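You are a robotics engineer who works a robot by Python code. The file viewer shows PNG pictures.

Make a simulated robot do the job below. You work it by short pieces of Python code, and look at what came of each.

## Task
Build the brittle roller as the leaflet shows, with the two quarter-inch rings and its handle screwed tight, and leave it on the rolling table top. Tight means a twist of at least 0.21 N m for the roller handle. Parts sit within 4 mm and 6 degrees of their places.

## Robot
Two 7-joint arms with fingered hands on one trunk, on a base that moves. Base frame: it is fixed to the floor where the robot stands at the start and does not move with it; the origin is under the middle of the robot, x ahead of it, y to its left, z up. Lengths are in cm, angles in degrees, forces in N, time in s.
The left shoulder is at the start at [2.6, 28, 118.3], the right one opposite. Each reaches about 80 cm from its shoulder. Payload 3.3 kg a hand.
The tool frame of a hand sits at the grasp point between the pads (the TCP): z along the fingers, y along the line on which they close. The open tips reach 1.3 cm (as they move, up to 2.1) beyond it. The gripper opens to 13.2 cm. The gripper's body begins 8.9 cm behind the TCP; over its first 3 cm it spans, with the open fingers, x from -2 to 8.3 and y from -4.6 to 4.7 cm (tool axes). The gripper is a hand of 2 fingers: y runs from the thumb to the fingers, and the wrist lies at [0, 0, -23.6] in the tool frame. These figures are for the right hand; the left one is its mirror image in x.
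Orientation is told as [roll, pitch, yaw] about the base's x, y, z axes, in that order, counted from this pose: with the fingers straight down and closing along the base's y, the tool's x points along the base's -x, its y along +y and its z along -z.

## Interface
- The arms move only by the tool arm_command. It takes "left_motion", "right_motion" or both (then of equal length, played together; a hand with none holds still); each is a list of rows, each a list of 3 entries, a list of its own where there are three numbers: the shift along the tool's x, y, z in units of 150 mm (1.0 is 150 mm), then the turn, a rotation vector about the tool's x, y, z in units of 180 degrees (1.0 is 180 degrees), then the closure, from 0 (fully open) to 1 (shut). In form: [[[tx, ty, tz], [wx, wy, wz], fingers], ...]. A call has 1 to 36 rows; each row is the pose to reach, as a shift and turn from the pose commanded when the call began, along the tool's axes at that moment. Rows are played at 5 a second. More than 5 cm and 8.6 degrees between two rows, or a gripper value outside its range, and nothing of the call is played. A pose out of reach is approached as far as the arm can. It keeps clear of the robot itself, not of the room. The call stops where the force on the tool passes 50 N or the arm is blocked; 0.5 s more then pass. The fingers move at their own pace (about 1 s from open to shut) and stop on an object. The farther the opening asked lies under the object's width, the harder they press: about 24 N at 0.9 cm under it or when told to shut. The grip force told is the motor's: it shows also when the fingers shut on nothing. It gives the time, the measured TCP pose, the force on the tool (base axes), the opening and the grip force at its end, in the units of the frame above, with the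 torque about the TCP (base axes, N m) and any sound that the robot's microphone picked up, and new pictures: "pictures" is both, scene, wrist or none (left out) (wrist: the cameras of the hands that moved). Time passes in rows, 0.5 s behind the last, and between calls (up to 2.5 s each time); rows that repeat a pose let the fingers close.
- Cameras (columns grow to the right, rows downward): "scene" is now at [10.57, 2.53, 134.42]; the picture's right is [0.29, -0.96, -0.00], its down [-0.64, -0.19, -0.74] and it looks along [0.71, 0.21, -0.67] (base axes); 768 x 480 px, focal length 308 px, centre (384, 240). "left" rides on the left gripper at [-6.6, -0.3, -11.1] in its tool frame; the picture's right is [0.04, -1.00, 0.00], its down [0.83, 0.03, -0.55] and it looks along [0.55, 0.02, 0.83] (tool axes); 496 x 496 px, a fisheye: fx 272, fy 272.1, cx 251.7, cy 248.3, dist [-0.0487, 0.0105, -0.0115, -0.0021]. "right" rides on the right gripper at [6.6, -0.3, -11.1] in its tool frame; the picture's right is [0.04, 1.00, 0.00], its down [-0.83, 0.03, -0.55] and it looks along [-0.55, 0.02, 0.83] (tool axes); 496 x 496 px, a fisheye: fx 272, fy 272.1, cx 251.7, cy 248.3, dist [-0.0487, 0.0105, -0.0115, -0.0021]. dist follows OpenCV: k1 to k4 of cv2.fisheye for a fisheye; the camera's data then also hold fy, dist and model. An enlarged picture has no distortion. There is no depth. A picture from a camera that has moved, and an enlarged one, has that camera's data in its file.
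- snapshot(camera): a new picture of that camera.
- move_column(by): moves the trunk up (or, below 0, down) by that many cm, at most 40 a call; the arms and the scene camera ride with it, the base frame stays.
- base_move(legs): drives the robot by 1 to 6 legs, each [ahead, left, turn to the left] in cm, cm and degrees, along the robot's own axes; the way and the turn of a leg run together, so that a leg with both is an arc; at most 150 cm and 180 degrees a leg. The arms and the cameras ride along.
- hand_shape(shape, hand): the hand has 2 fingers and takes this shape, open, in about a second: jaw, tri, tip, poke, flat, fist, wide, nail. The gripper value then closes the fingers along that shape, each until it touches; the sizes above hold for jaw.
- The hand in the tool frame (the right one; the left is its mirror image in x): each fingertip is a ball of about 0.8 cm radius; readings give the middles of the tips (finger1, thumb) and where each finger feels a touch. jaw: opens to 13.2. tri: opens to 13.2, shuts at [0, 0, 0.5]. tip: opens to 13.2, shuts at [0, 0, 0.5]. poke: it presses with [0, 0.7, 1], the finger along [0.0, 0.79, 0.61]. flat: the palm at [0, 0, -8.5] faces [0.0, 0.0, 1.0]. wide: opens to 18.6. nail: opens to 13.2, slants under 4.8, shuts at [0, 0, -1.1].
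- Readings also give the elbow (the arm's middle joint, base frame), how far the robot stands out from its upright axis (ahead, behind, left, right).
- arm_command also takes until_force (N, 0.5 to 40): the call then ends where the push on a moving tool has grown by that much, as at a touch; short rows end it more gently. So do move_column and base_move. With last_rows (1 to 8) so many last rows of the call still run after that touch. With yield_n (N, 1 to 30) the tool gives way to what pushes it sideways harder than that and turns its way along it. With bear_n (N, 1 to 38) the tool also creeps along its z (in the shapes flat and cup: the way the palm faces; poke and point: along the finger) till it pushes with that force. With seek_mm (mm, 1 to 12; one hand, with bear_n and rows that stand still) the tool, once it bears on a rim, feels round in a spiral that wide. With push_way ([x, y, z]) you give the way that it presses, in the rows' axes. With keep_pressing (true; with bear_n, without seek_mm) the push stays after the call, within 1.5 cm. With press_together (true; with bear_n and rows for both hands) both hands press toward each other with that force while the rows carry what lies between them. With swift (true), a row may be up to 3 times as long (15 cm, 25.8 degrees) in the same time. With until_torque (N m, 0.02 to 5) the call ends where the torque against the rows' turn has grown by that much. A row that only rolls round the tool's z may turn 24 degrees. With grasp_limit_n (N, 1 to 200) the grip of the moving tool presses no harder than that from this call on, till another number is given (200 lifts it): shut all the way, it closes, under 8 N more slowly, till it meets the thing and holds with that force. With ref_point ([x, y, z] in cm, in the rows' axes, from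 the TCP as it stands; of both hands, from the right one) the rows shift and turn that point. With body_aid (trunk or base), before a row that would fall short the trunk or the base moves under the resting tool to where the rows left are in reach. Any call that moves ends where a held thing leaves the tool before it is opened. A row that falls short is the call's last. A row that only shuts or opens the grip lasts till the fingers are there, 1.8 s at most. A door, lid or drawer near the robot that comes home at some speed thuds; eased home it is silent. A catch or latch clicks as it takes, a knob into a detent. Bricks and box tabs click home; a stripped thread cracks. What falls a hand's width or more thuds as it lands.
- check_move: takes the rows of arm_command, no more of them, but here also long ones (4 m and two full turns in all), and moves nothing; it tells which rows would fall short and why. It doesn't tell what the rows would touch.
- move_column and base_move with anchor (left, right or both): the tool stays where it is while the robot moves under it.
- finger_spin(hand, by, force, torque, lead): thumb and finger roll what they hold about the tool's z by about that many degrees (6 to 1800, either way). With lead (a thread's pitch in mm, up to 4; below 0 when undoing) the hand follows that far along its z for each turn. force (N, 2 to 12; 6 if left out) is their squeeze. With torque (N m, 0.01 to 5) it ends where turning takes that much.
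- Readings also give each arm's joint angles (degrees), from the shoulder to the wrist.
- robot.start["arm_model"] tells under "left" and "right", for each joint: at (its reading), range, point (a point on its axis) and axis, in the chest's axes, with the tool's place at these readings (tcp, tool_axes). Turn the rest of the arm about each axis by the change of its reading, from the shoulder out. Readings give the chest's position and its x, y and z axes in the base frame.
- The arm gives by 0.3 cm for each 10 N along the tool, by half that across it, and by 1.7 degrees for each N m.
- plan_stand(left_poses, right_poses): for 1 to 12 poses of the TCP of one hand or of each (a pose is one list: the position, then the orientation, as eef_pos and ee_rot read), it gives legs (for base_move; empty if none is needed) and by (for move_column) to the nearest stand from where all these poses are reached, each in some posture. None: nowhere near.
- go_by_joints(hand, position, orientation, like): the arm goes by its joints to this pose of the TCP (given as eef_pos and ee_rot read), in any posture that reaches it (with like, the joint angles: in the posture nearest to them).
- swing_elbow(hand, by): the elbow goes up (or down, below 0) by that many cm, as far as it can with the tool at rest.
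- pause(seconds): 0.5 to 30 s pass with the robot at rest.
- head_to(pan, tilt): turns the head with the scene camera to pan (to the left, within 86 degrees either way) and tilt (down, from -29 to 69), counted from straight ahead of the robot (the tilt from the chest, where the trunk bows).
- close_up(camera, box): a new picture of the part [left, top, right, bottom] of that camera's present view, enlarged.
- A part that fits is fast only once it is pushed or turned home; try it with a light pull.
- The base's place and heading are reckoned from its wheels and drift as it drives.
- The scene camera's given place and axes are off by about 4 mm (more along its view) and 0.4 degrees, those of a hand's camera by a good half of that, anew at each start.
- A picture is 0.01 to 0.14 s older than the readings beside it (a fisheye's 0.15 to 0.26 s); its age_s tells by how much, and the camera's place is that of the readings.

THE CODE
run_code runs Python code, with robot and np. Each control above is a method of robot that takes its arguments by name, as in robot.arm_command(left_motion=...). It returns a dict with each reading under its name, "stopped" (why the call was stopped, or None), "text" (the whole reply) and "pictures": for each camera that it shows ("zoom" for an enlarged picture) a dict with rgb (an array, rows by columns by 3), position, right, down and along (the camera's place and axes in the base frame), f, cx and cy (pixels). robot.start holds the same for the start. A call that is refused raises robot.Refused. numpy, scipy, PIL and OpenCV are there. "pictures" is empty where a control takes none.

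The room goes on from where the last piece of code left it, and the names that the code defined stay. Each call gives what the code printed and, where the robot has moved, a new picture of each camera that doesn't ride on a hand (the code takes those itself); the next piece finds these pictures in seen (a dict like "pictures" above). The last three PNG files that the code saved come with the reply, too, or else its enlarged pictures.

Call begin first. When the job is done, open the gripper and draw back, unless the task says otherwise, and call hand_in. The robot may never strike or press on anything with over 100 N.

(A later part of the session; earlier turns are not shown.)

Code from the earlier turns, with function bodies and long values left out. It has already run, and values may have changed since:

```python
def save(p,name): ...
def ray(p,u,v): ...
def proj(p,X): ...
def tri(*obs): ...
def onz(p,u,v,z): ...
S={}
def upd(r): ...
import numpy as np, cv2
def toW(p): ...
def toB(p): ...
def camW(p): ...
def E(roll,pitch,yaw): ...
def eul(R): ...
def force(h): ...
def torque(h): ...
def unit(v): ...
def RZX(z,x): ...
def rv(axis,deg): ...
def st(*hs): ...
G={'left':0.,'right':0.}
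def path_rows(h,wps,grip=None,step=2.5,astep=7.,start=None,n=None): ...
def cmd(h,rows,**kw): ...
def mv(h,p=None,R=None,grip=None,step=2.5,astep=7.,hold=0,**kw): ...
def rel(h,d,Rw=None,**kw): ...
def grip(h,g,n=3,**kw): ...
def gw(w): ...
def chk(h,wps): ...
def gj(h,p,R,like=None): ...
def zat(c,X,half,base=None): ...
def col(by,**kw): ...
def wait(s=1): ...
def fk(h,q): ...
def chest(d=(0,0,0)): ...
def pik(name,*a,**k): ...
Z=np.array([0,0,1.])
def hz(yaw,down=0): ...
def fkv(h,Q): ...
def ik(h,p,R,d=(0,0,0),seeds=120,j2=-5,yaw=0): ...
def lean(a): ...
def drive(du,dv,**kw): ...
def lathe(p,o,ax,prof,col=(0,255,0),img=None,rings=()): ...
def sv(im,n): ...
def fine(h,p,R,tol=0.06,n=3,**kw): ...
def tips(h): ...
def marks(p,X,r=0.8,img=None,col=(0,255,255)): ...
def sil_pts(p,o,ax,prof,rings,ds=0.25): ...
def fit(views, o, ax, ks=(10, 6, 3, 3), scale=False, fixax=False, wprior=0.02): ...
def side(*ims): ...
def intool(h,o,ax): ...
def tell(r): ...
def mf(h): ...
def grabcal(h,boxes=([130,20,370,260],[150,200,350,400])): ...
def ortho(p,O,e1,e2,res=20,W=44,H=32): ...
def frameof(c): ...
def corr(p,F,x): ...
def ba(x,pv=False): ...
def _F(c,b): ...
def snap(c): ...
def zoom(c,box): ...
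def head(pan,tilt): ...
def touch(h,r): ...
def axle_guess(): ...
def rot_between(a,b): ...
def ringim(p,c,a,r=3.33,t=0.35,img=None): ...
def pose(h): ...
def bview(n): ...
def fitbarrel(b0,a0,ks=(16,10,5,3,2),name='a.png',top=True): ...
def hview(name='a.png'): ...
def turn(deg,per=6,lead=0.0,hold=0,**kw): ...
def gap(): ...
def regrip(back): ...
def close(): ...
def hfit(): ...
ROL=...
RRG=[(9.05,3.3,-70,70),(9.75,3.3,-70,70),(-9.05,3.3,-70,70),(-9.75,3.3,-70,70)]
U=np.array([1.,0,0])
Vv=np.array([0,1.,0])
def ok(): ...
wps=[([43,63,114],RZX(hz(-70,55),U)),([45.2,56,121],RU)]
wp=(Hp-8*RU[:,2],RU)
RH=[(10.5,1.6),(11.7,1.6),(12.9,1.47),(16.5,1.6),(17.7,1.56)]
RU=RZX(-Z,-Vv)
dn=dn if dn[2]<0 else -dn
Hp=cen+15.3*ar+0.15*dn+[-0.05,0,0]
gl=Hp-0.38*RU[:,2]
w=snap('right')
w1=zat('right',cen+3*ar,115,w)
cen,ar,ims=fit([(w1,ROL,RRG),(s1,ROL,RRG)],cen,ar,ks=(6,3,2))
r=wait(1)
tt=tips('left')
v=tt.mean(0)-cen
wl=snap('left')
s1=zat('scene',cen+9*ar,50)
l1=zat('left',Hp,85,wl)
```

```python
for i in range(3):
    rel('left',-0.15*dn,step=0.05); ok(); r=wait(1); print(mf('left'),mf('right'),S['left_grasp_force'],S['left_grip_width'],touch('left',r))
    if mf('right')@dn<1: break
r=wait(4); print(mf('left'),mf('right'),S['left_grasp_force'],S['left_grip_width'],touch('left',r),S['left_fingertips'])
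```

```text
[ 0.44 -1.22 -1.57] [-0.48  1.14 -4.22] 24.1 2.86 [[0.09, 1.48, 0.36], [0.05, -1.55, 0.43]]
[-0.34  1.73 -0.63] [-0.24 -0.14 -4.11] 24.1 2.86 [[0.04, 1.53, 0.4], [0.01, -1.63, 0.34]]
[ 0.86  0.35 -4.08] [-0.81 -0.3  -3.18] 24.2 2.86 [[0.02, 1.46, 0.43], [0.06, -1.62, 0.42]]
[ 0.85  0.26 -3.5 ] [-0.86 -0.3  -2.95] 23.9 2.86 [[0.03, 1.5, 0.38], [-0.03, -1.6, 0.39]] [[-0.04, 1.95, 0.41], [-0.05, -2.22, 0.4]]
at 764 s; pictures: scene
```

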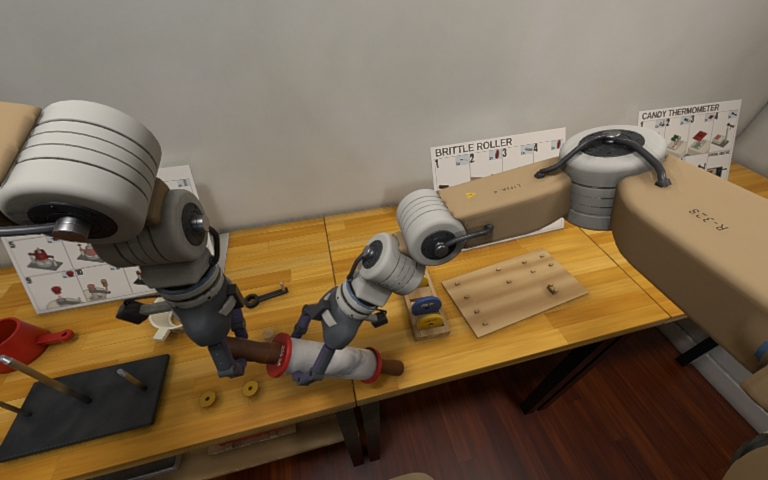

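```python
r=cmd('right',[[[0,0,0],[0,0,0],gw(w)] for w in (3.8,4.1,4.4,4.7,5.0,5.3,5.6,6.0,6.4)])
for i in range(2):
    r=wait(2); print(mf('left'),mf('right'),S['left_grasp_force'],S['left_grip_width'],touch('left',r),S['left_fingertips'],touch('right',r))
    w=snap('right'); w1=zat('right',cen+3*ar,115,w); s1=zat('scene',cen,75)
    cen,ar,ims=fit([(w1,ROL,RRG),(s1,ROL,RRG)],cen,ar,ks=(8,5,3,2))
sv(side(*ims),'a.png')
```

```text
[-0.15  1.43 -5.28] [-0.04 -0.1   0.14] 24.5 2.83 [[0.0, 1.54, 0.4], [-0.02, -1.65, 0.35]] [[-0.04, 1.95, 0.41], [-0.05, -2.22, 0.4]] None
fit o [ 45.36  36.02 100.96] ax [-0.0033, 0.7445, 0.6676] scale 1.000 med res 0.17
[-0.16  1.12 -5.31] [-0.07 -0.21 -0.06] 23.7 2.83 [[0.01, 1.48, 0.38], [0.05, -1.57, 0.43]] [[-0.04, 1.95, 0.41], [-0.05, -2.22, 0.4]] None
fit o [ 45.36  36.03 100.94] ax [-0.0031, 0.7444, 0.6678] scale 1.000 med res 0.22
at 770 s; pictures: scene, a.png
```

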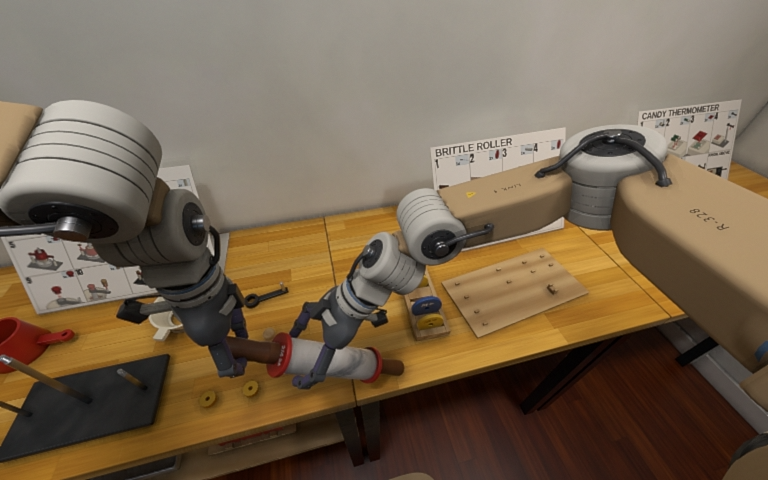

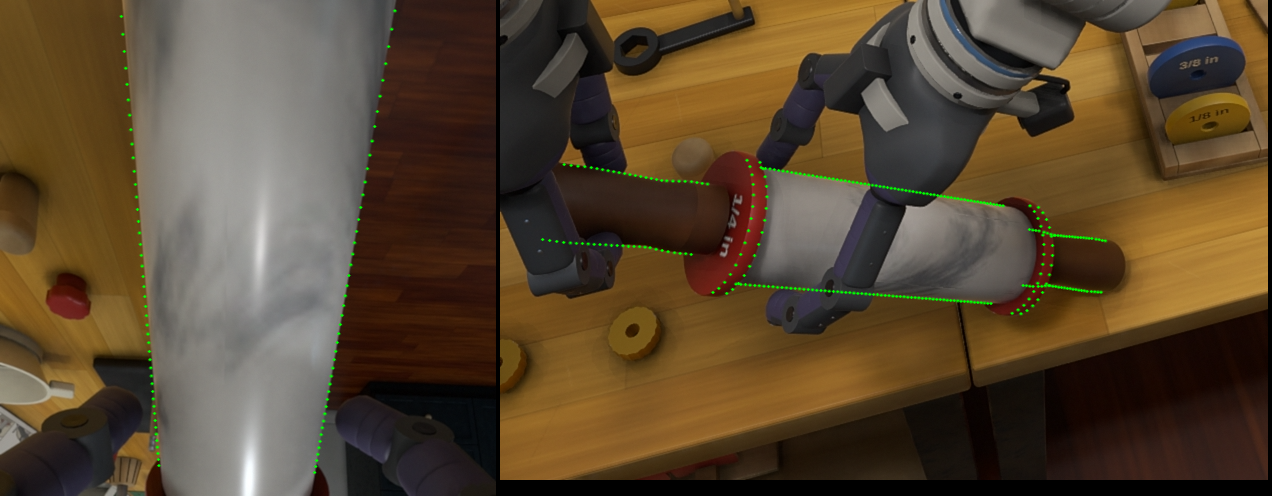

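```python
dn=unit(np.cross(ar,U)); dn=dn if dn[2]<0 else -dn; Rg=RZX(dn,-ar)
pik('R horiz','right',[45.4,20.7,103.4],RZX(-Z,-Vv)); pik('L horiz','left',[45.4,50.3,103.3],RZX(hz(-90,48),-Vv))
p,R=pose('right'); Lp=cen-14.5*ar; gt=Lp-0.22*dn
wps=[(p-6*dn,Rg),(gt-6*dn,Rg)]
r=chk('right',wps+[(gt,Rg)]); assert 'every row' in r['text']
cmd('right',path_rows('right',wps,step=1.2),until_force=3); ok()
mv('right',gt-3*dn,Rg,grip=gw(5),step=0.6,until_force=2.5); ok(); r=wait(.5); st(); print(touch('left',r))
w=snap('right'); w1=zat('right',Lp+1.5*ar,110,w); s1=zat('scene',cen-4*ar,70)
cen,ar,ims=fit([(w1,ROL,RRG),(s1,ROL,RRG)],cen,ar,ks=(8,5,3,2))
sv(side(marks(w1,tips('right'),img=ims[0]),ims[1]),'a.png')
```

```text
R horiz 
    m 17 [  99.   14. -114.  105.  -67.    3.   -0.] elbow [ 42.   2. 142.]
L horiz 
    m 37 [ 69.  53. -88. 107. -47.  11. -40.] elbow [ 31.  84. 131.]
every row is in reach
right fingertips at the last pose, as now bent (base frame): [[37.6, 30.6, 91.1], [45.0, 33.9, 91.1]]
left p [ 45.26  47.48 111.57] x [0.002, -1.0, -0.002] z [-0.0, 0.002, -1.0] F [ 0.06  1.61 -5.8 ] T [-0.06 -0.02 -0.01] w 2.83 gf 24.7 q [113.5, 11.5, -111.3, 108.7, -67.4, 16.4, 6.2]
right p [45.33 22.88 93.45] x [0.007, -0.741, -0.671] z [0.0, 0.671, -0.741] F [-0.26 -0.1   0.6 ] T [ 0.01  0.01 -0.01] w 5.01 gf 0.1 q [71.7, 40.3, -116.6, 95.1, -19.5, 9.8, -39.9]
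[[-0.04, 1.47, 0.47], [-0.07, -1.55, 0.38]]
fit o [ 45.44  35.88 100.76] ax [0.0051, 0.7512, 0.66] scale 1.000 med res 0.25
at 784 s; pictures: scene, a.png
```

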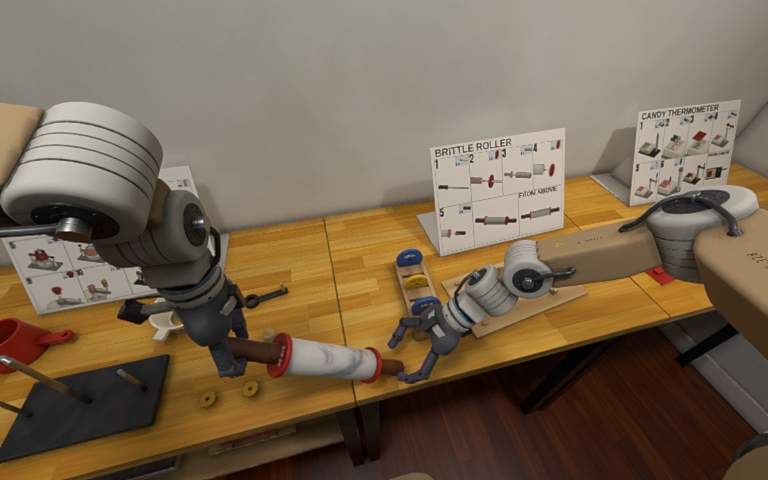

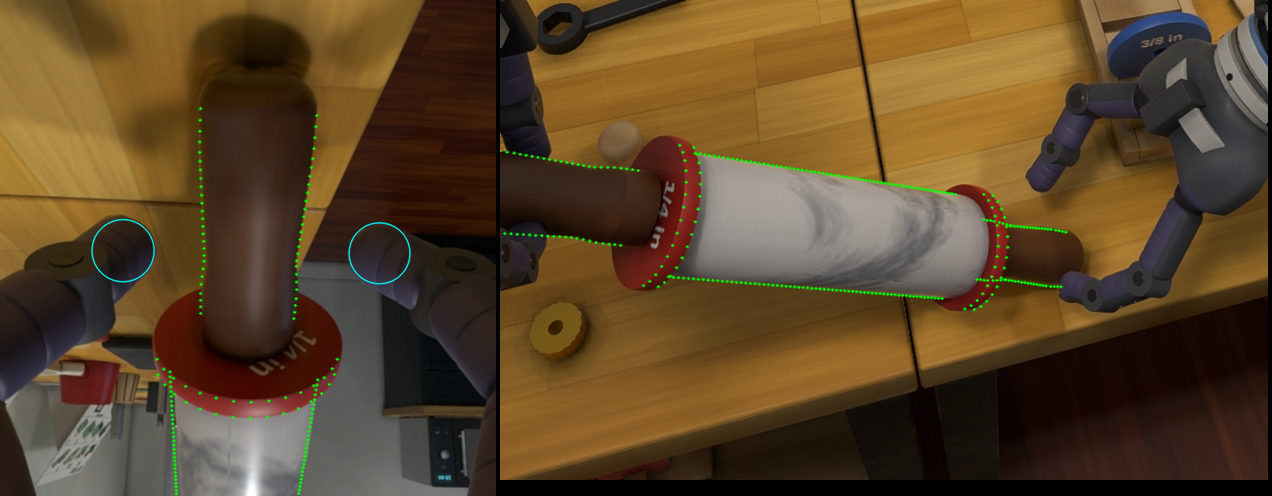

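```python
Lp=(Lp+cen-14.5*ar)/2; gt=Lp-0.24*dn
mv('right',gt,Rg,step=0.4,until_force=2.5); ok(); fine('right',gt,Rg,tol=0.1); ok(); st('right'); print(gt)
r=cmd('right',[[[0,0,0],[0,0,0],gw(w)] for w in (4.4,3.9,3.5,3.1,2.6,2.0,1.6,1.6,1.6)],grasp_limit_n=200); ok(); r=wait(1.5); st(); print(touch('right',r),S['right_fingertips'],touch('left',r),mf('left'),mf('right'))
w=snap('right'); w1=zat('right',Lp+1.5*ar,110,w); s1=zat('scene',cen,75); sv(side(w1['rgb'],s1['rgb']),'a.png')
```

```text
right p [45.42 24.93 91.4 ] x [0.006, -0.746, -0.666] z [0.001, 0.666, -0.746] F [-0.29 -0.42 -0.2 ] T [-0.01  0.    0.04] w 5.01 gf 0.0 q [68.2, 35.5, -116.1, 90.7, -18.2, 8.3, -40.1]
[45.38 24.95 91.4 ]
left p [ 45.26  47.48 111.55] x [0.003, -1.0, -0.002] z [-0.001, 0.002, -1.0] F [ 0.63  0.93 -6.3 ] T [0.02 0.02 0.03] w 2.8 gf 23.7 q [113.4, 11.4, -111.3, 108.6, -67.4, 16.4, 6.2]
right p [45.4  24.98 91.36] x [0.006, -0.746, -0.666] z [0.001, 0.666, -0.746] F [-0.97  0.54  0.  ] T [ 0.02 -0.04 -0.02] w 3.06 gf 24.2 q [68.2, 35.4, -116.1, 90.6, -18.2, 8.2, -40.1]
[[0.02, 1.55, 0.27], [0.09, -1.57, 0.34]] [[0.0, 2.02, 0.43], [-0.02, -2.14, 0.28]] [[0.03, 1.51, 0.41], [0.02, -1.7, 0.34]] [-0.17  0.49 -5.82] [-0.97  0.57 -0.15]
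at 792 s; pictures: scene, a.png
```

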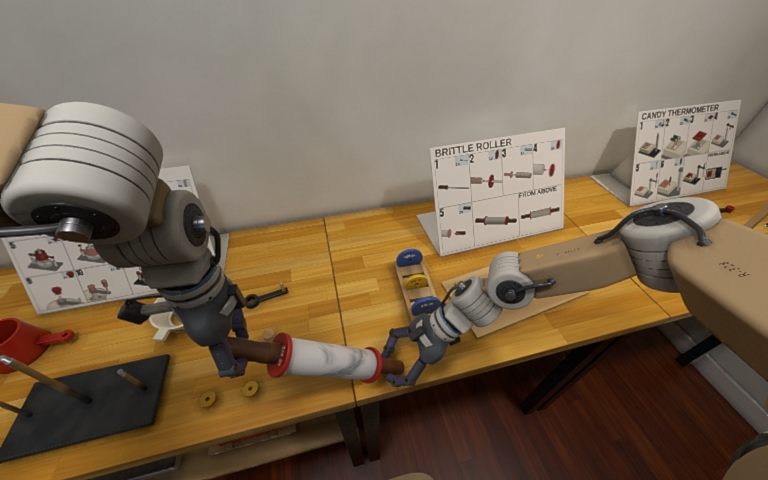

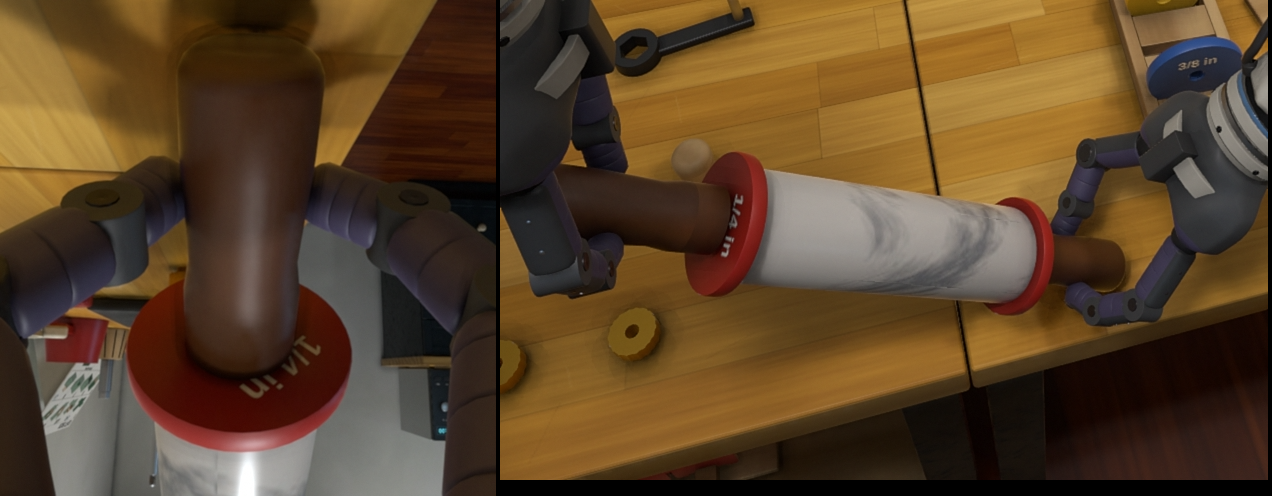

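```python
def both_rows(d=(0,0,0),axis=(1,0,0),deg=0,c=None,n=10,hold=0):
    out={}
    for h in('left','right'):
        p,R=pose(h); cc=p if c is None else np.array(c); rows=[]
        for i in range(1,n+1):
            t=i/n; t=t*t*(3-2*t) if n>5 else t; Q=rv(axis,deg*t); pi=cc+Q@(p-cc)+np.array(d,float)*t
            rows.append([(R.T@(pi-p)/15).tolist(),(R.T@unit(axis)*deg*t/180).tolist(),G[h]])
        out[h+'_motion']=rows+[rows[-1]]*hold
    return out
def both(*a,check=False,cmdkw={},**k):
    rows=both_rows(*a,**k)
    if check:
        r=robot.check_move(**rows); print(r['text'].split('\n')[0]); assert 'every row' in r['text'] and 'fall short' not in r['text']
    r=upd(robot.arm_command(**rows,pictures='none',**cmdkw)); tell(r); return r
def holds(s=1):
    r=wait(s)
    for h in('left','right'): print(h,pose(h)[0],'F',mf(h),'T',torque(h),'gf',S[h+'_grasp_force'],'w',S[h+'_grip_width'],'touch',touch(h,r),'tips',S[h+'_fingertips'])
    return r
both([0,0,1.0],n=10); ok(); holds(2); holds(2)
```

```text
left [ 45.09  47.44 112.77] F [ 0.24  0.46 -5.74] T [ 0.   -0.02  0.03] gf 24.4 w 2.8 touch [[-0.04, 1.56, 0.39], [-0.01, -1.71, 0.35]] tips [[0.06, 1.93, 0.42], [-0.05, -2.22, 0.4]]
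right [45.29 25.04 92.42] F [ 0.02 -0.46 -7.5 ] T [-0.03 -0.04  0.  ] gf 24.1 w 3.03 touch [[-0.03, 1.58, 0.32], [0.03, -1.61, 0.29]] tips [[0.0, 2.02, 0.43], [0.0, -2.23, 0.37]]
left [ 45.09  47.44 112.77] F [ 0.04  0.33 -5.67] T [-0.    0.02  0.  ] gf 24.0 w 2.8 touch [[-0.03, 1.47, 0.38], [0.03, -1.75, 0.35]] tips [[0.06, 1.93, 0.42], [-0.05, -2.22, 0.4]]
right [45.29 25.04 92.42] F [ 0.16 -0.33 -7.57] T [0.02 0.02 0.01] gf 23.9 w 3.03 touch [[-0.07, 1.48, 0.31], [0.04, -1.62, 0.29]] tips [[0.0, 2.02, 0.43], [0.0, -2.23, 0.37]]
at 799 s; pictures: scene
```

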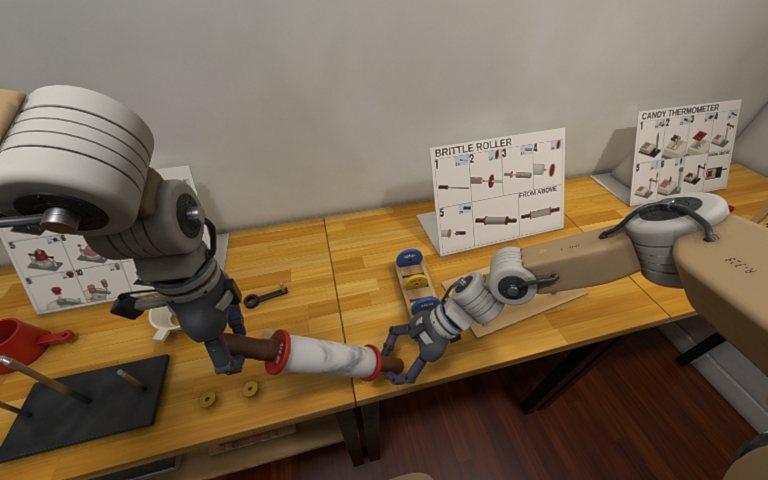

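```python
def line():
    a=tips('right').mean(0); b=tips('left').mean(0); return (a+b)/2,unit(b-a),np.linalg.norm(b-a)
m,dd,L=line(); el=np.degrees(np.arcsin(dd[2])); print(m,dd,L,el)
both([0,0,-1.5],U,-el/2,m,n=20,check=True); ok(); holds(1)
assert S['left_grasp_force']>20 and S['right_grasp_force']>20
m,dd,L=line(); el=np.degrees(np.arcsin(dd[2])); print(m,dd,L,el)
both([0,0,99.3-m[2]],U,-el,m,n=20,check=True); ok(); holds(1); print(line())
```

```text
[ 45.32  36.37 102.24] [-0.01  0.74  0.67] 29.990011693789256 42.43711021785168
every row is in reach
left [ 45.25  50.45 106.39] F [ 0.18 -0.8  -6.33] T [-0.01 -0.03  0.02] gf 24.2 w 2.8 touch [[0.04, 1.53, 0.4], [0.02, -1.73, 0.36]] tips [[0.06, 1.93, 0.42], [-0.05, -2.22, 0.4]]
right [45.38 22.07 95.79] F [-0.33  1.43 -6.84] T [-0.03  0.01 -0.01] gf 24.2 w 3.0 touch [[-0.03, 1.49, 0.45], [-0.04, -1.63, 0.45]] tips [[0.01, 1.91, 0.43], [-0.03, -2.2, 0.4]]
[ 45.46  36.26 100.71] [-0.    0.94  0.35] 30.00938110767446 20.69673297562753
every row is in reach
left [45.12 51.69 99.7 ] F [-0.12  1.42 -6.48] T [0.01 0.02 0.02] gf 23.5 w 2.8 touch [[-0.01, 1.46, 0.38], [-0.04, -1.77, 0.49]] tips [[0.06, 1.93, 0.42], [-0.05, -2.22, 0.4]]
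right [45.27 21.4  99.66] F [-0.24 -1.57 -7.16] T [-0.01 -0.03  0.02] gf 24.4 w 2.89 touch [[-0.04, 1.41, 0.49], [-0.11, -1.7, 0.45]] tips [[0.01, 1.91, 0.43], [-0.03, -2.2, 0.4]]
(array([45.34, 36.41, 99.32]), array([-0.,  1.,  0.]), np.float64(30.002905251583805))
at 810 s; pictures: scene
```

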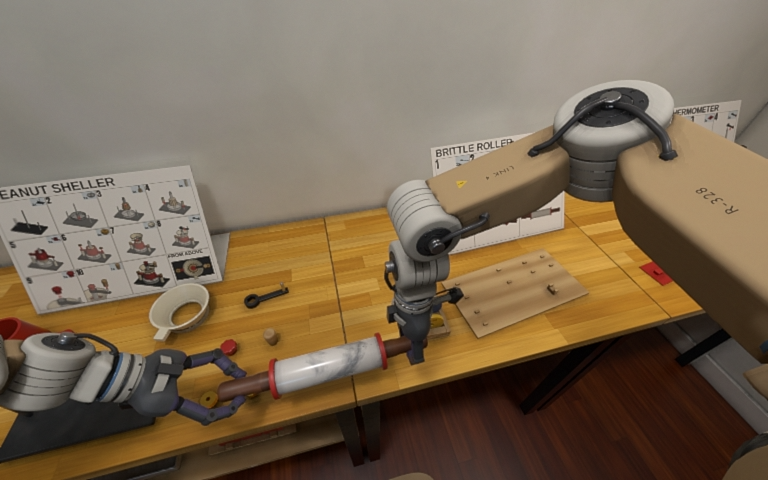

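```python
m,dd,L=line(); cen=m-0.4*dd; ar=dd
def rfit(name='a.png',ks=(10,6,3,2)):
    global cen,ar
    w=snap('right'); wl=snap('left'); sc=snap('scene')
    w1=zat('right',cen-13.5*ar,105,w); l1=zat('left',cen+14.5*ar,90,wl); s1=zat('scene',cen,80,sc)
    RLo=[x for x in ROL if x[0]<0]
    cen,ar,ims=fit([(w1,ROL,RRG),(s1,ROL,RRG)],cen,ar,ks=ks)
    sv(side(marks(w1,tips('right'),img=ims[0]),marks(l1,tips('left'),img=lathe(l1,cen,ar,RH,rings=[(9.8,3.3)])),ims[1]),name)
    for h in('left','right'):
        v=tips(h).mean(0)-cen; pp=v-ar*(v@ar); print(h,'s %.2f'%(v@ar),'tips from axis',pp,'in tool',pose(h)[1].T@pp)
rfit(); holds(4); rfit('b.png',ks=(5,3,2))
```

```text
fit o [45.37 36.03 99.35] ax [-0.0043, 1.0, -0.0048] scale 1.000 med res 0.23
left s 15.38 tips from axis [-0.03  0.    0.12] in tool [ 0.08  0.03 -0.09]
right s -14.62 tips from axis [-0.02 -0.   -0.17] in tool [0.   0.02 0.17]
left [45.11 51.68 99.7 ] F [ 0.04  1.58 -6.05] T [ 0.05 -0.04  0.01] gf 23.7 w 2.8 touch [[-0.04, 1.47, 0.41], [0.0, -1.72, 0.36]] tips [[0.06, 1.93, 0.42], [-0.05, -2.22, 0.4]]
right [45.26 21.4  99.66] F [ 0.01 -1.68 -7.16] T [ 0.01 -0.    0.04] gf 24.0 w 2.89 touch [[-0.07, 1.37, 0.4], [0.02, -1.7, 0.45]] tips [[0.01, 1.91, 0.43], [-0.03, -2.2, 0.4]]
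fit o [45.36 36.03 99.35] ax [-0.0045, 1.0, -0.0043] scale 1.000 med res 0.23
left s 15.37 tips from axis [-0.03  0.    0.11] in tool [ 0.07  0.03 -0.08]
right s -14.62 tips from axis [-0.02 -0.   -0.17] in tool [0.   0.02 0.17]
at 814 s; pictures: scene, a.png, b.png
```

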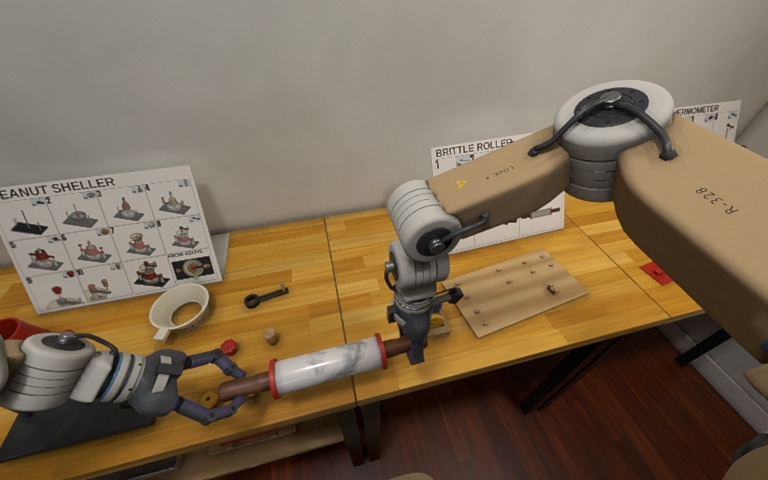

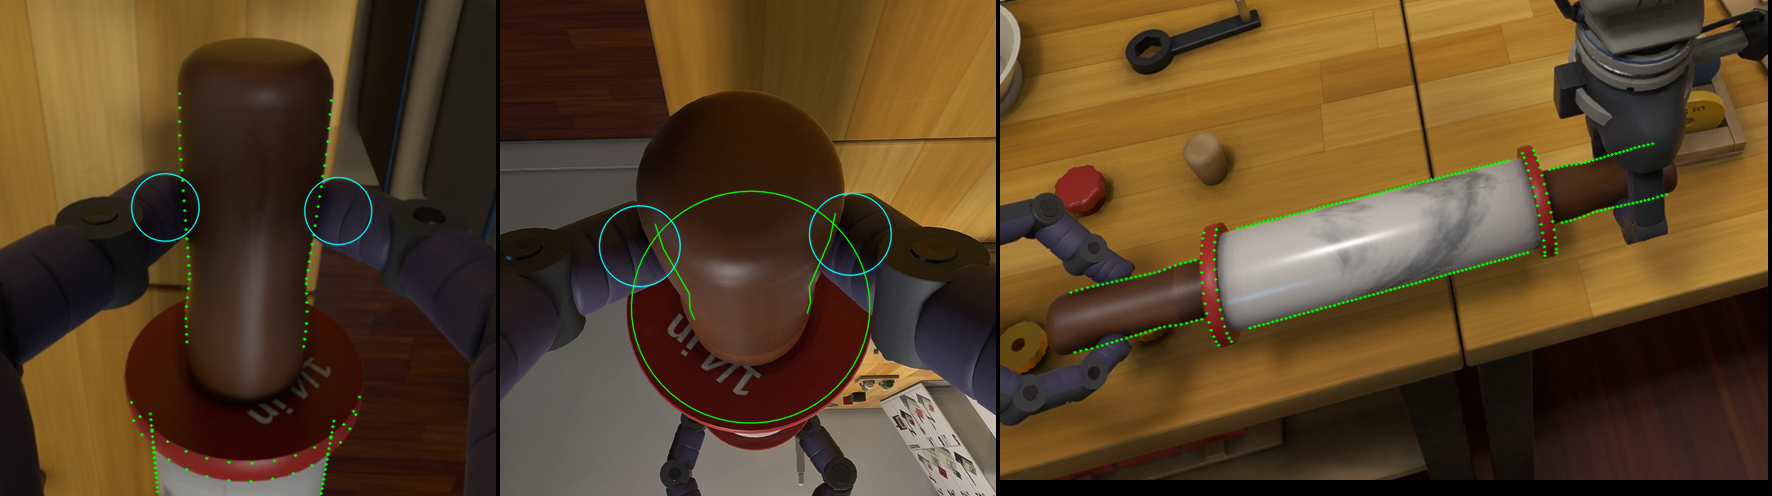

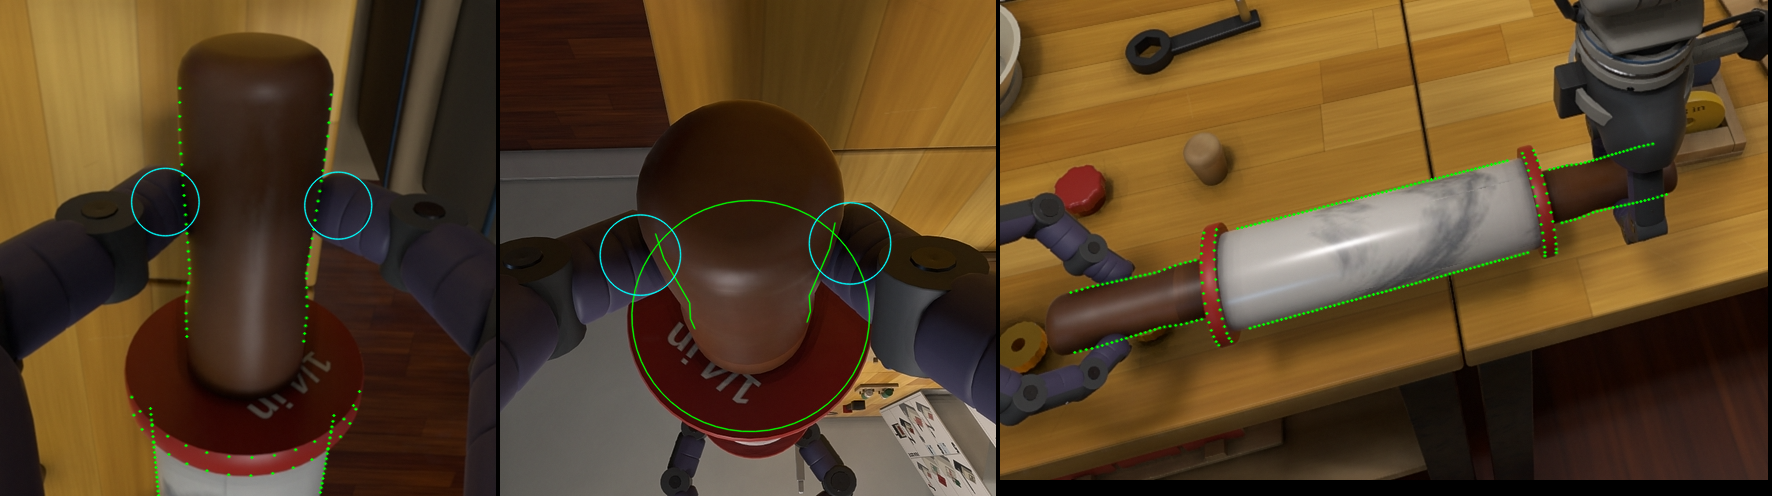

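```python
drive(0,-20,until_force=8); ok(); holds(1)
assert S['left_grasp_force']>20 and S['right_grasp_force']>20
m,dd,L=line(); cen=m-0.4*dd; ar=dd; sc=head(0,55); rfit()
```

```text
base [10.6 14.8  0. ] 24.2
left [45.29 31.38 99.54] F [-0.14  1.79 -6.03] T [0.   0.03 0.01] gf 23.8 w 2.8 touch [[-0.02, 1.43, 0.34], [-0.08, -1.71, 0.4]] tips [[0.06, 1.93, 0.42], [-0.05, -2.22, 0.4]]
right [45.56  1.15 99.67] F [-0.43 -1.64 -6.9 ] T [-0.02  0.08  0.  ] gf 24.5 w 2.88 touch [[0.02, 1.57, 0.41], [0.02, -1.74, 0.41]] tips [[0.01, 1.91, 0.43], [-0.03, -2.2, 0.4]]
fit o [45.6  15.82 99.19] ax [-0.0057, 0.9999, -0.0102] scale 1.000 med res 0.25
left s 15.28 tips from axis [-0.08  0.    0.21] in tool [ 0.14  0.08 -0.16]
right s -14.66 tips from axis [ 0.02 -0.   -0.08] in tool [ 0.   -0.02  0.08]
at 821 s; pictures: scene, a.png
```

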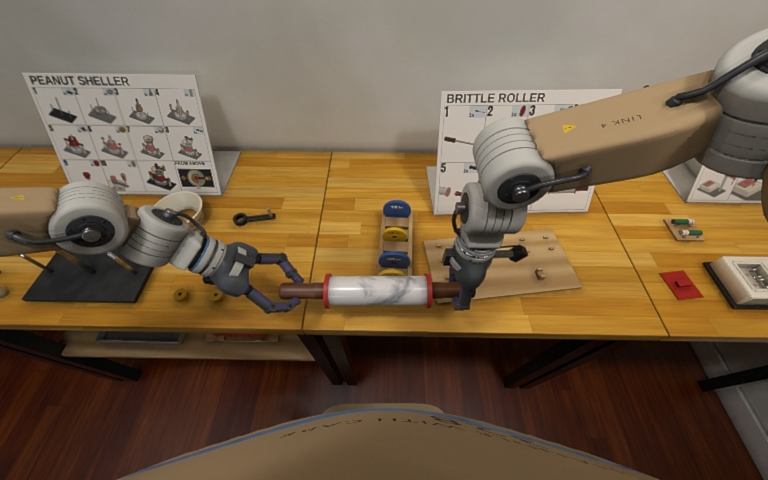

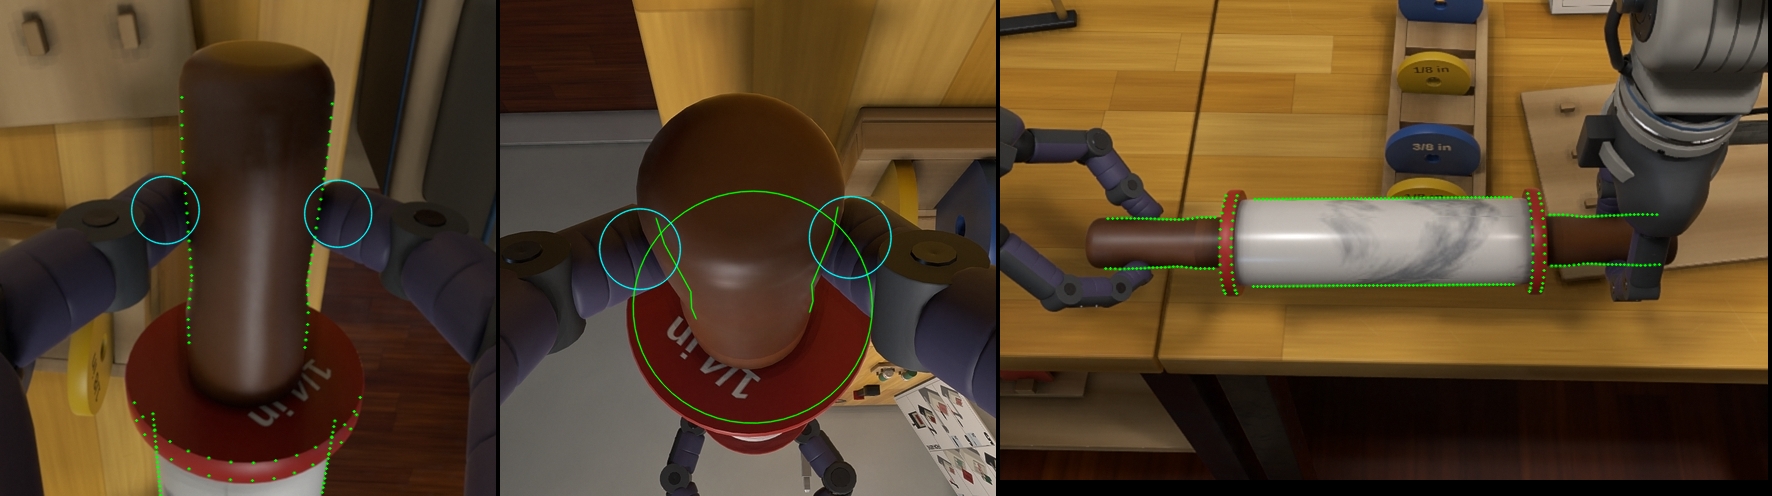

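```python
drive(0,-37,until_force=8); ok(); holds(1)
m,dd,L=line(); cen=m-0.35*dd; ar=dd; rfit()
sc=snap('scene'); save(sc,'b.png'); print(chest()[0])
```

```text
base [ 10.48 -22.7    0.  ] 23.5
left [45.3  -6.24 99.62] F [-0.46  1.66 -6.32] T [0.02 0.02 0.  ] gf 24.1 w 2.8 touch [[0.04, 1.48, 0.48], [-0.07, -1.66, 0.38]] tips [[0.06, 1.93, 0.42], [-0.05, -2.22, 0.4]]
right [ 45.06 -36.41  99.63] F [ 0.02 -1.67 -7.38] T [-0.01  0.03  0.03] gf 23.8 w 2.88 touch [[-0.01, 1.49, 0.4], [-0.03, -1.7, 0.39]] tips [[0.01, 1.91, 0.43], [-0.03, -2.2, 0.4]]
fit o [ 45.37 -21.82  99.4 ] ax [0.0098, 0.9999, -0.0091] scale 1.000 med res 0.21
left s 15.30 tips from axis [-0.07  0.    0.06] in tool [ 0.04  0.07 -0.04]
right s -14.58 tips from axis [-0.02 -0.   -0.32] in tool [0.   0.02 0.32]
[ 11.29 -22.58 138.09]
at 830 s; pictures: scene, a.png, b.png
```

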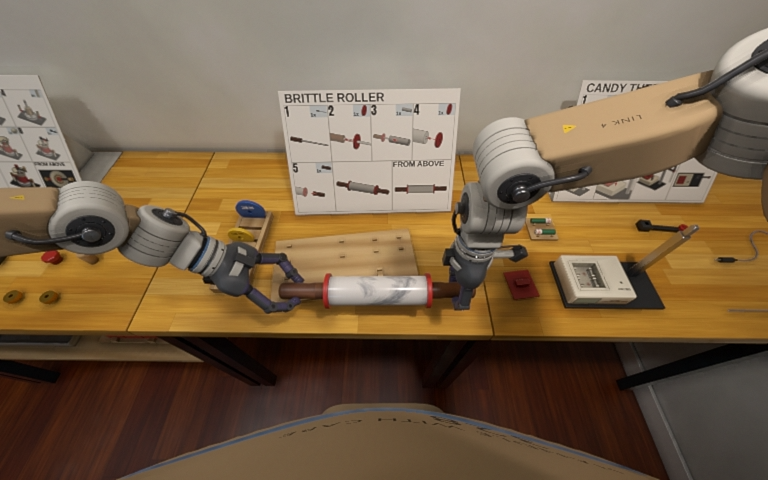

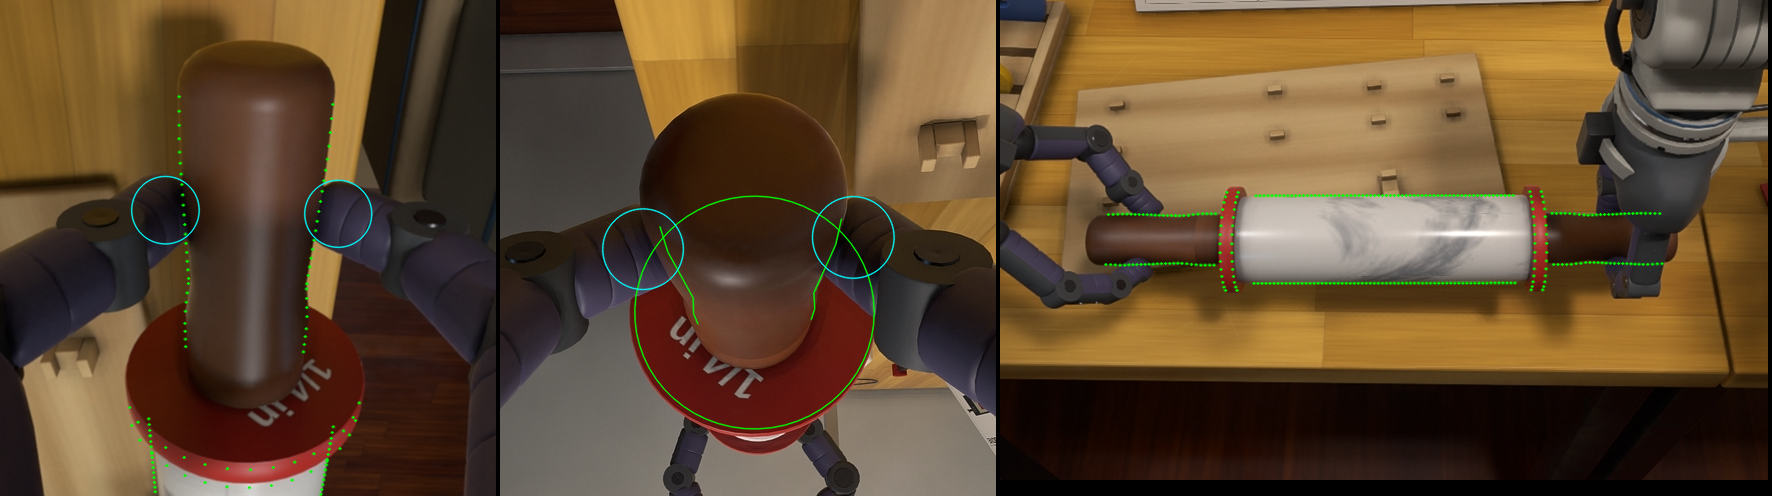

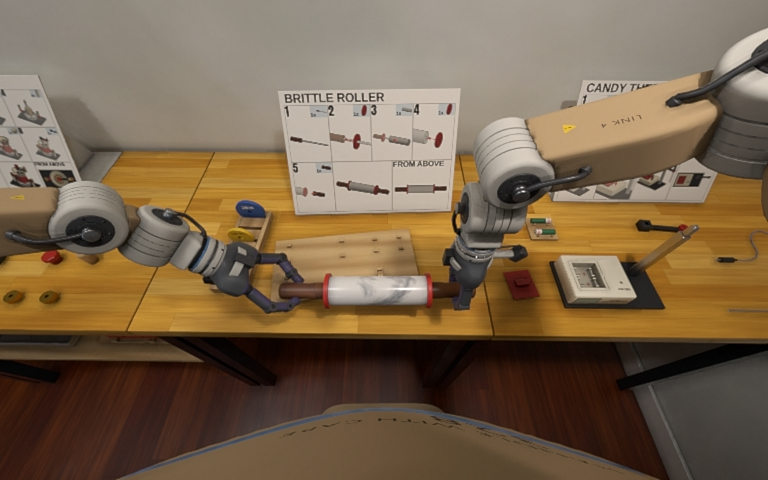

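```python
print('table edge',onz(sc,128,332,87.9),onz(sc,492,335,87.9))
zz=zoom('scene',[250,215,510,377]); save(zz,'a.png')
w=snap('right'); w1=zat('right',[50,-30,88.6],80,w); wl=snap('left'); l1=zat('left',[50,-15,88.6],100,wl)
tr=np.array([[47.6,3.1,88.6],[52.2,-31.0,88.6]])
sv(side(marks(w1,tr,0.3),marks(l1,tr,0.3)),'b.png')
print(onz(sc,277,240,88.6),onz(sc,410,230,88.6))
```

```text
table edge [41.69 31.34 87.9 ] [ 40.44 -45.82  87.9 ]
[64.81  4.02 88.6 ] [ 67.78 -29.95  88.6 ]
at 830 s; pictures: a.png, b.png
```

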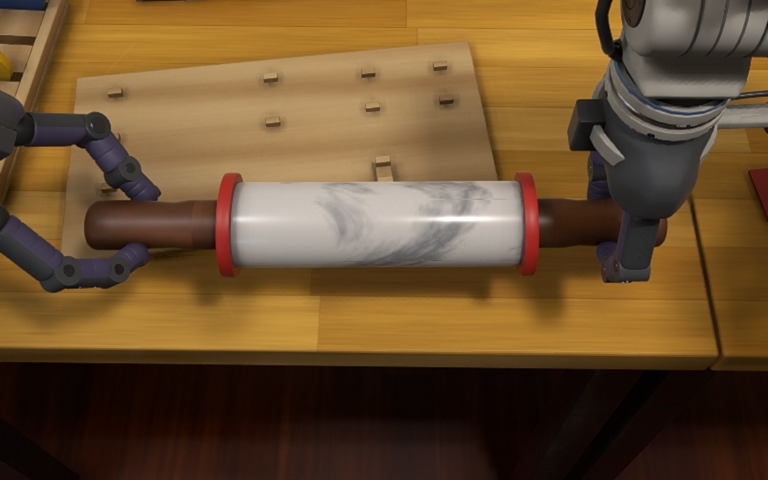

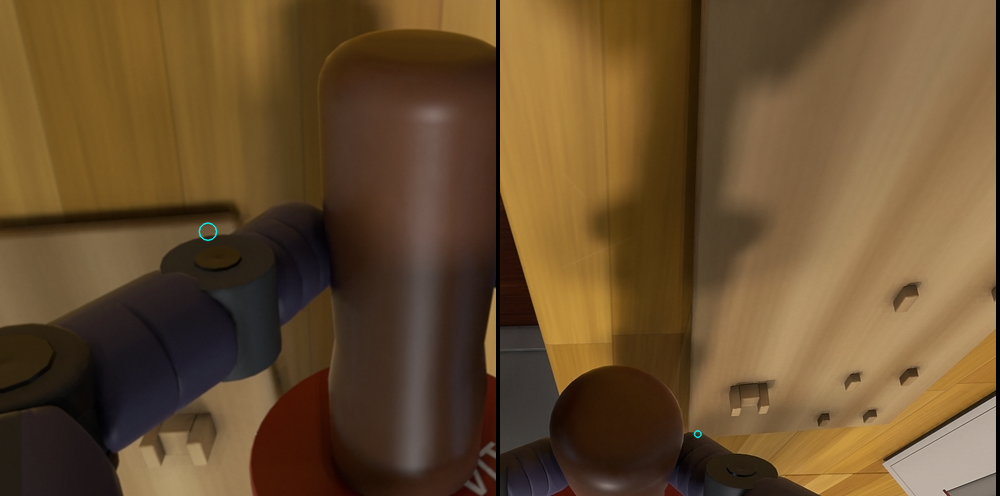

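```python
m,dd,L=line(); yaw=np.degrees(np.arctan2(-dd[0],dd[1])); print(m,yaw)
both([46.5-m[0],0.5,92.3-m[2]],Z,3.5-yaw,m,n=24,check=True,cmdkw=dict(until_force=6)); ok(); holds(.6)
m,dd,L=line(); cen=m-0.35*dd; ar=dd; rfit(); print(m,dd)
```

```text
[ 45.32 -21.46  99.27] -0.45574063563244327
every row is in reach
left [45.47 -5.86 92.62] F [-0.21  2.16 -6.54] T [ 0.02 -0.04  0.  ] gf 23.8 w 2.81 touch [[0.04, 1.52, 0.41], [-0.04, -1.56, 0.38]] tips [[0.02, 2.02, 0.38], [-0.05, -2.22, 0.4]]
right [ 47.47 -35.99  92.87] F [ 0.65 -2.41 -7.17] T [0.   0.05 0.  ] gf 24.3 w 2.89 touch [[-0.01, 1.46, 0.44], [0.02, -1.66, 0.42]] tips [[0.01, 1.91, 0.43], [-0.03, -2.2, 0.4]]
fit o [ 46.67 -21.34  92.31] ax [-0.0638, 0.9979, -0.0143] scale 1.000 med res 0.25
left s 15.28 tips from axis [-0.11 -0.    0.22] in tool [ 0.15  0.11 -0.17]
right s -14.66 tips from axis [ 0.01 -0.   -0.07] in tool [ 0.   -0.01  0.07]
[ 46.6  -21.03  92.39] [-0.07  1.   -0.  ]
at 836 s; pictures: scene, a.png
```

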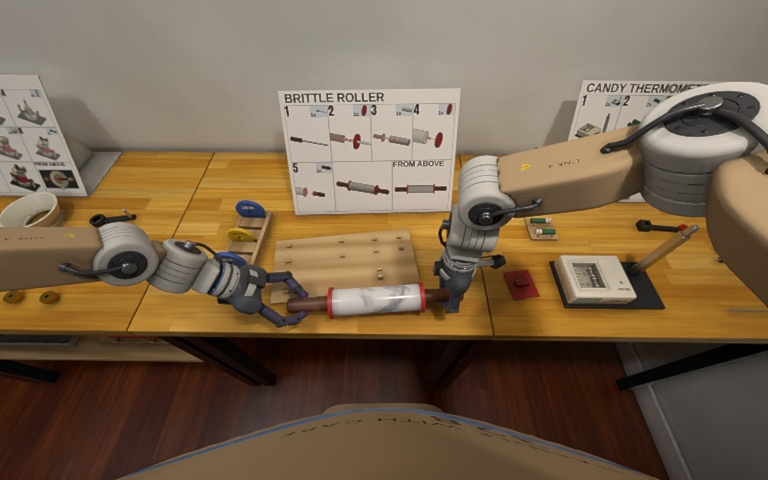

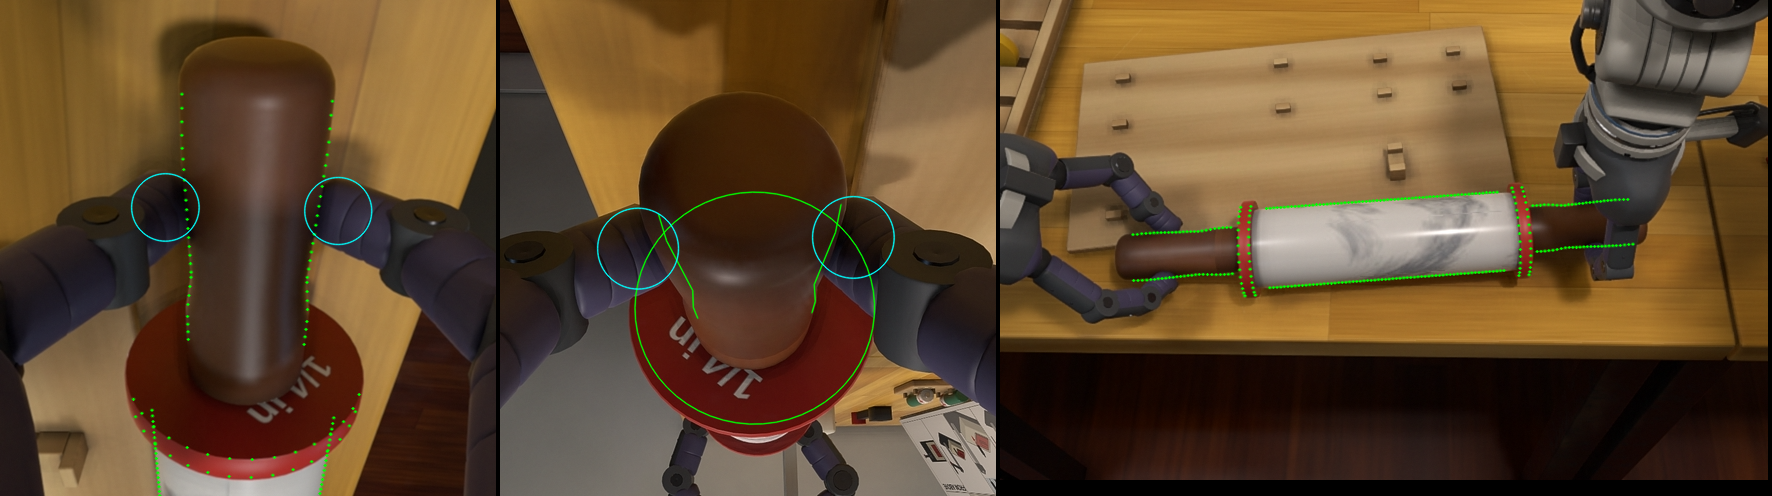

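```python
both([0,0,-0.9],n=14,cmdkw=dict(until_force=4)); holds(.6)
for i in range(6):
    fl,fr=mf('left')[2],mf('right')[2]
    if fl>-1.5 and fr>-1.5: break
    rows={}
    for h,f in(('left',fl),('right',fr)):
        dz=-0.12 if f<-1.5 else 0.0; R=pose(h)[1]
        rows[h+'_motion']=[[(R.T@np.array([0,0,dz*k/3])/15).tolist(),[0,0,0],G[h]] for k in(1,2,3,3)]
    r=upd(robot.arm_command(**rows,pictures='none')); wait(.8); print(mf('left'),mf('right'))
holds(.6); m,dd,L=line(); cen=m-0.35*dd; ar=dd; rfit()
```

```text
left [45.38 -5.94 91.91] F [ 0.25  1.8  -6.19] T [ 0.07 -0.07  0.02] gf 23.6 w 2.81 touch [[-0.08, 1.48, 0.38], [0.0, -1.62, 0.39]] tips [[0.02, 2.02, 0.38], [-0.05, -2.22, 0.4]]
right [ 47.29 -36.01  91.84] F [ 0.27 -1.56 -7.12] T [ 0.    0.   -0.05] gf 23.9 w 2.89 touch [[-0.01, 1.47, 0.41], [-0.05, -1.74, 0.46]] tips [[0.01, 1.91, 0.43], [-0.03, -2.2, 0.4]]
[-0.57  2.52 -5.99] [ 0.33 -2.55 -7.02]
[-0.22  1.65 -5.88] [ 0.15 -1.64 -6.62]
[-0.37  1.5  -5.36] [-0.04 -1.67 -6.5 ]
[-0.12  1.27 -3.18] [ 0.19 -0.68 -3.49]
[ 0.61 -0.1   1.31] [ 0.07 -0.18  0.14]
left [45.42 -5.88 91.43] F [ 0.9  -0.48  1.7 ] T [-0.02 -0.   -0.01] gf 23.9 w 2.81 touch [[0.0, 1.49, 0.35], [-0.01, -1.69, 0.43]] tips [[0.02, 2.02, 0.38], [-0.05, -2.22, 0.4]]
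right [ 47.32 -36.    91.41] F [-0.12 -0.39  0.05] T [ 0.03 -0.01 -0.03] gf 23.6 w 2.9 touch [[-0.05, 1.42, 0.39], [-0.06, -1.68, 0.41]] tips [[0.01, 1.91, 0.43], [-0.03, -2.2, 0.4]]
fit o [ 46.54 -21.42  91.35] ax [-0.0635, 0.998, 0.0034] scale 1.000 med res 0.22
left s 15.33 tips from axis [-0.03 -0.   -0.27] in tool [-0.18  0.03  0.2 ]
right s -14.59 tips from axis [ 0.01  0.   -0.3 ] in tool [-0.  -0.   0.3]
at 849 s; pictures: scene, a.png
```

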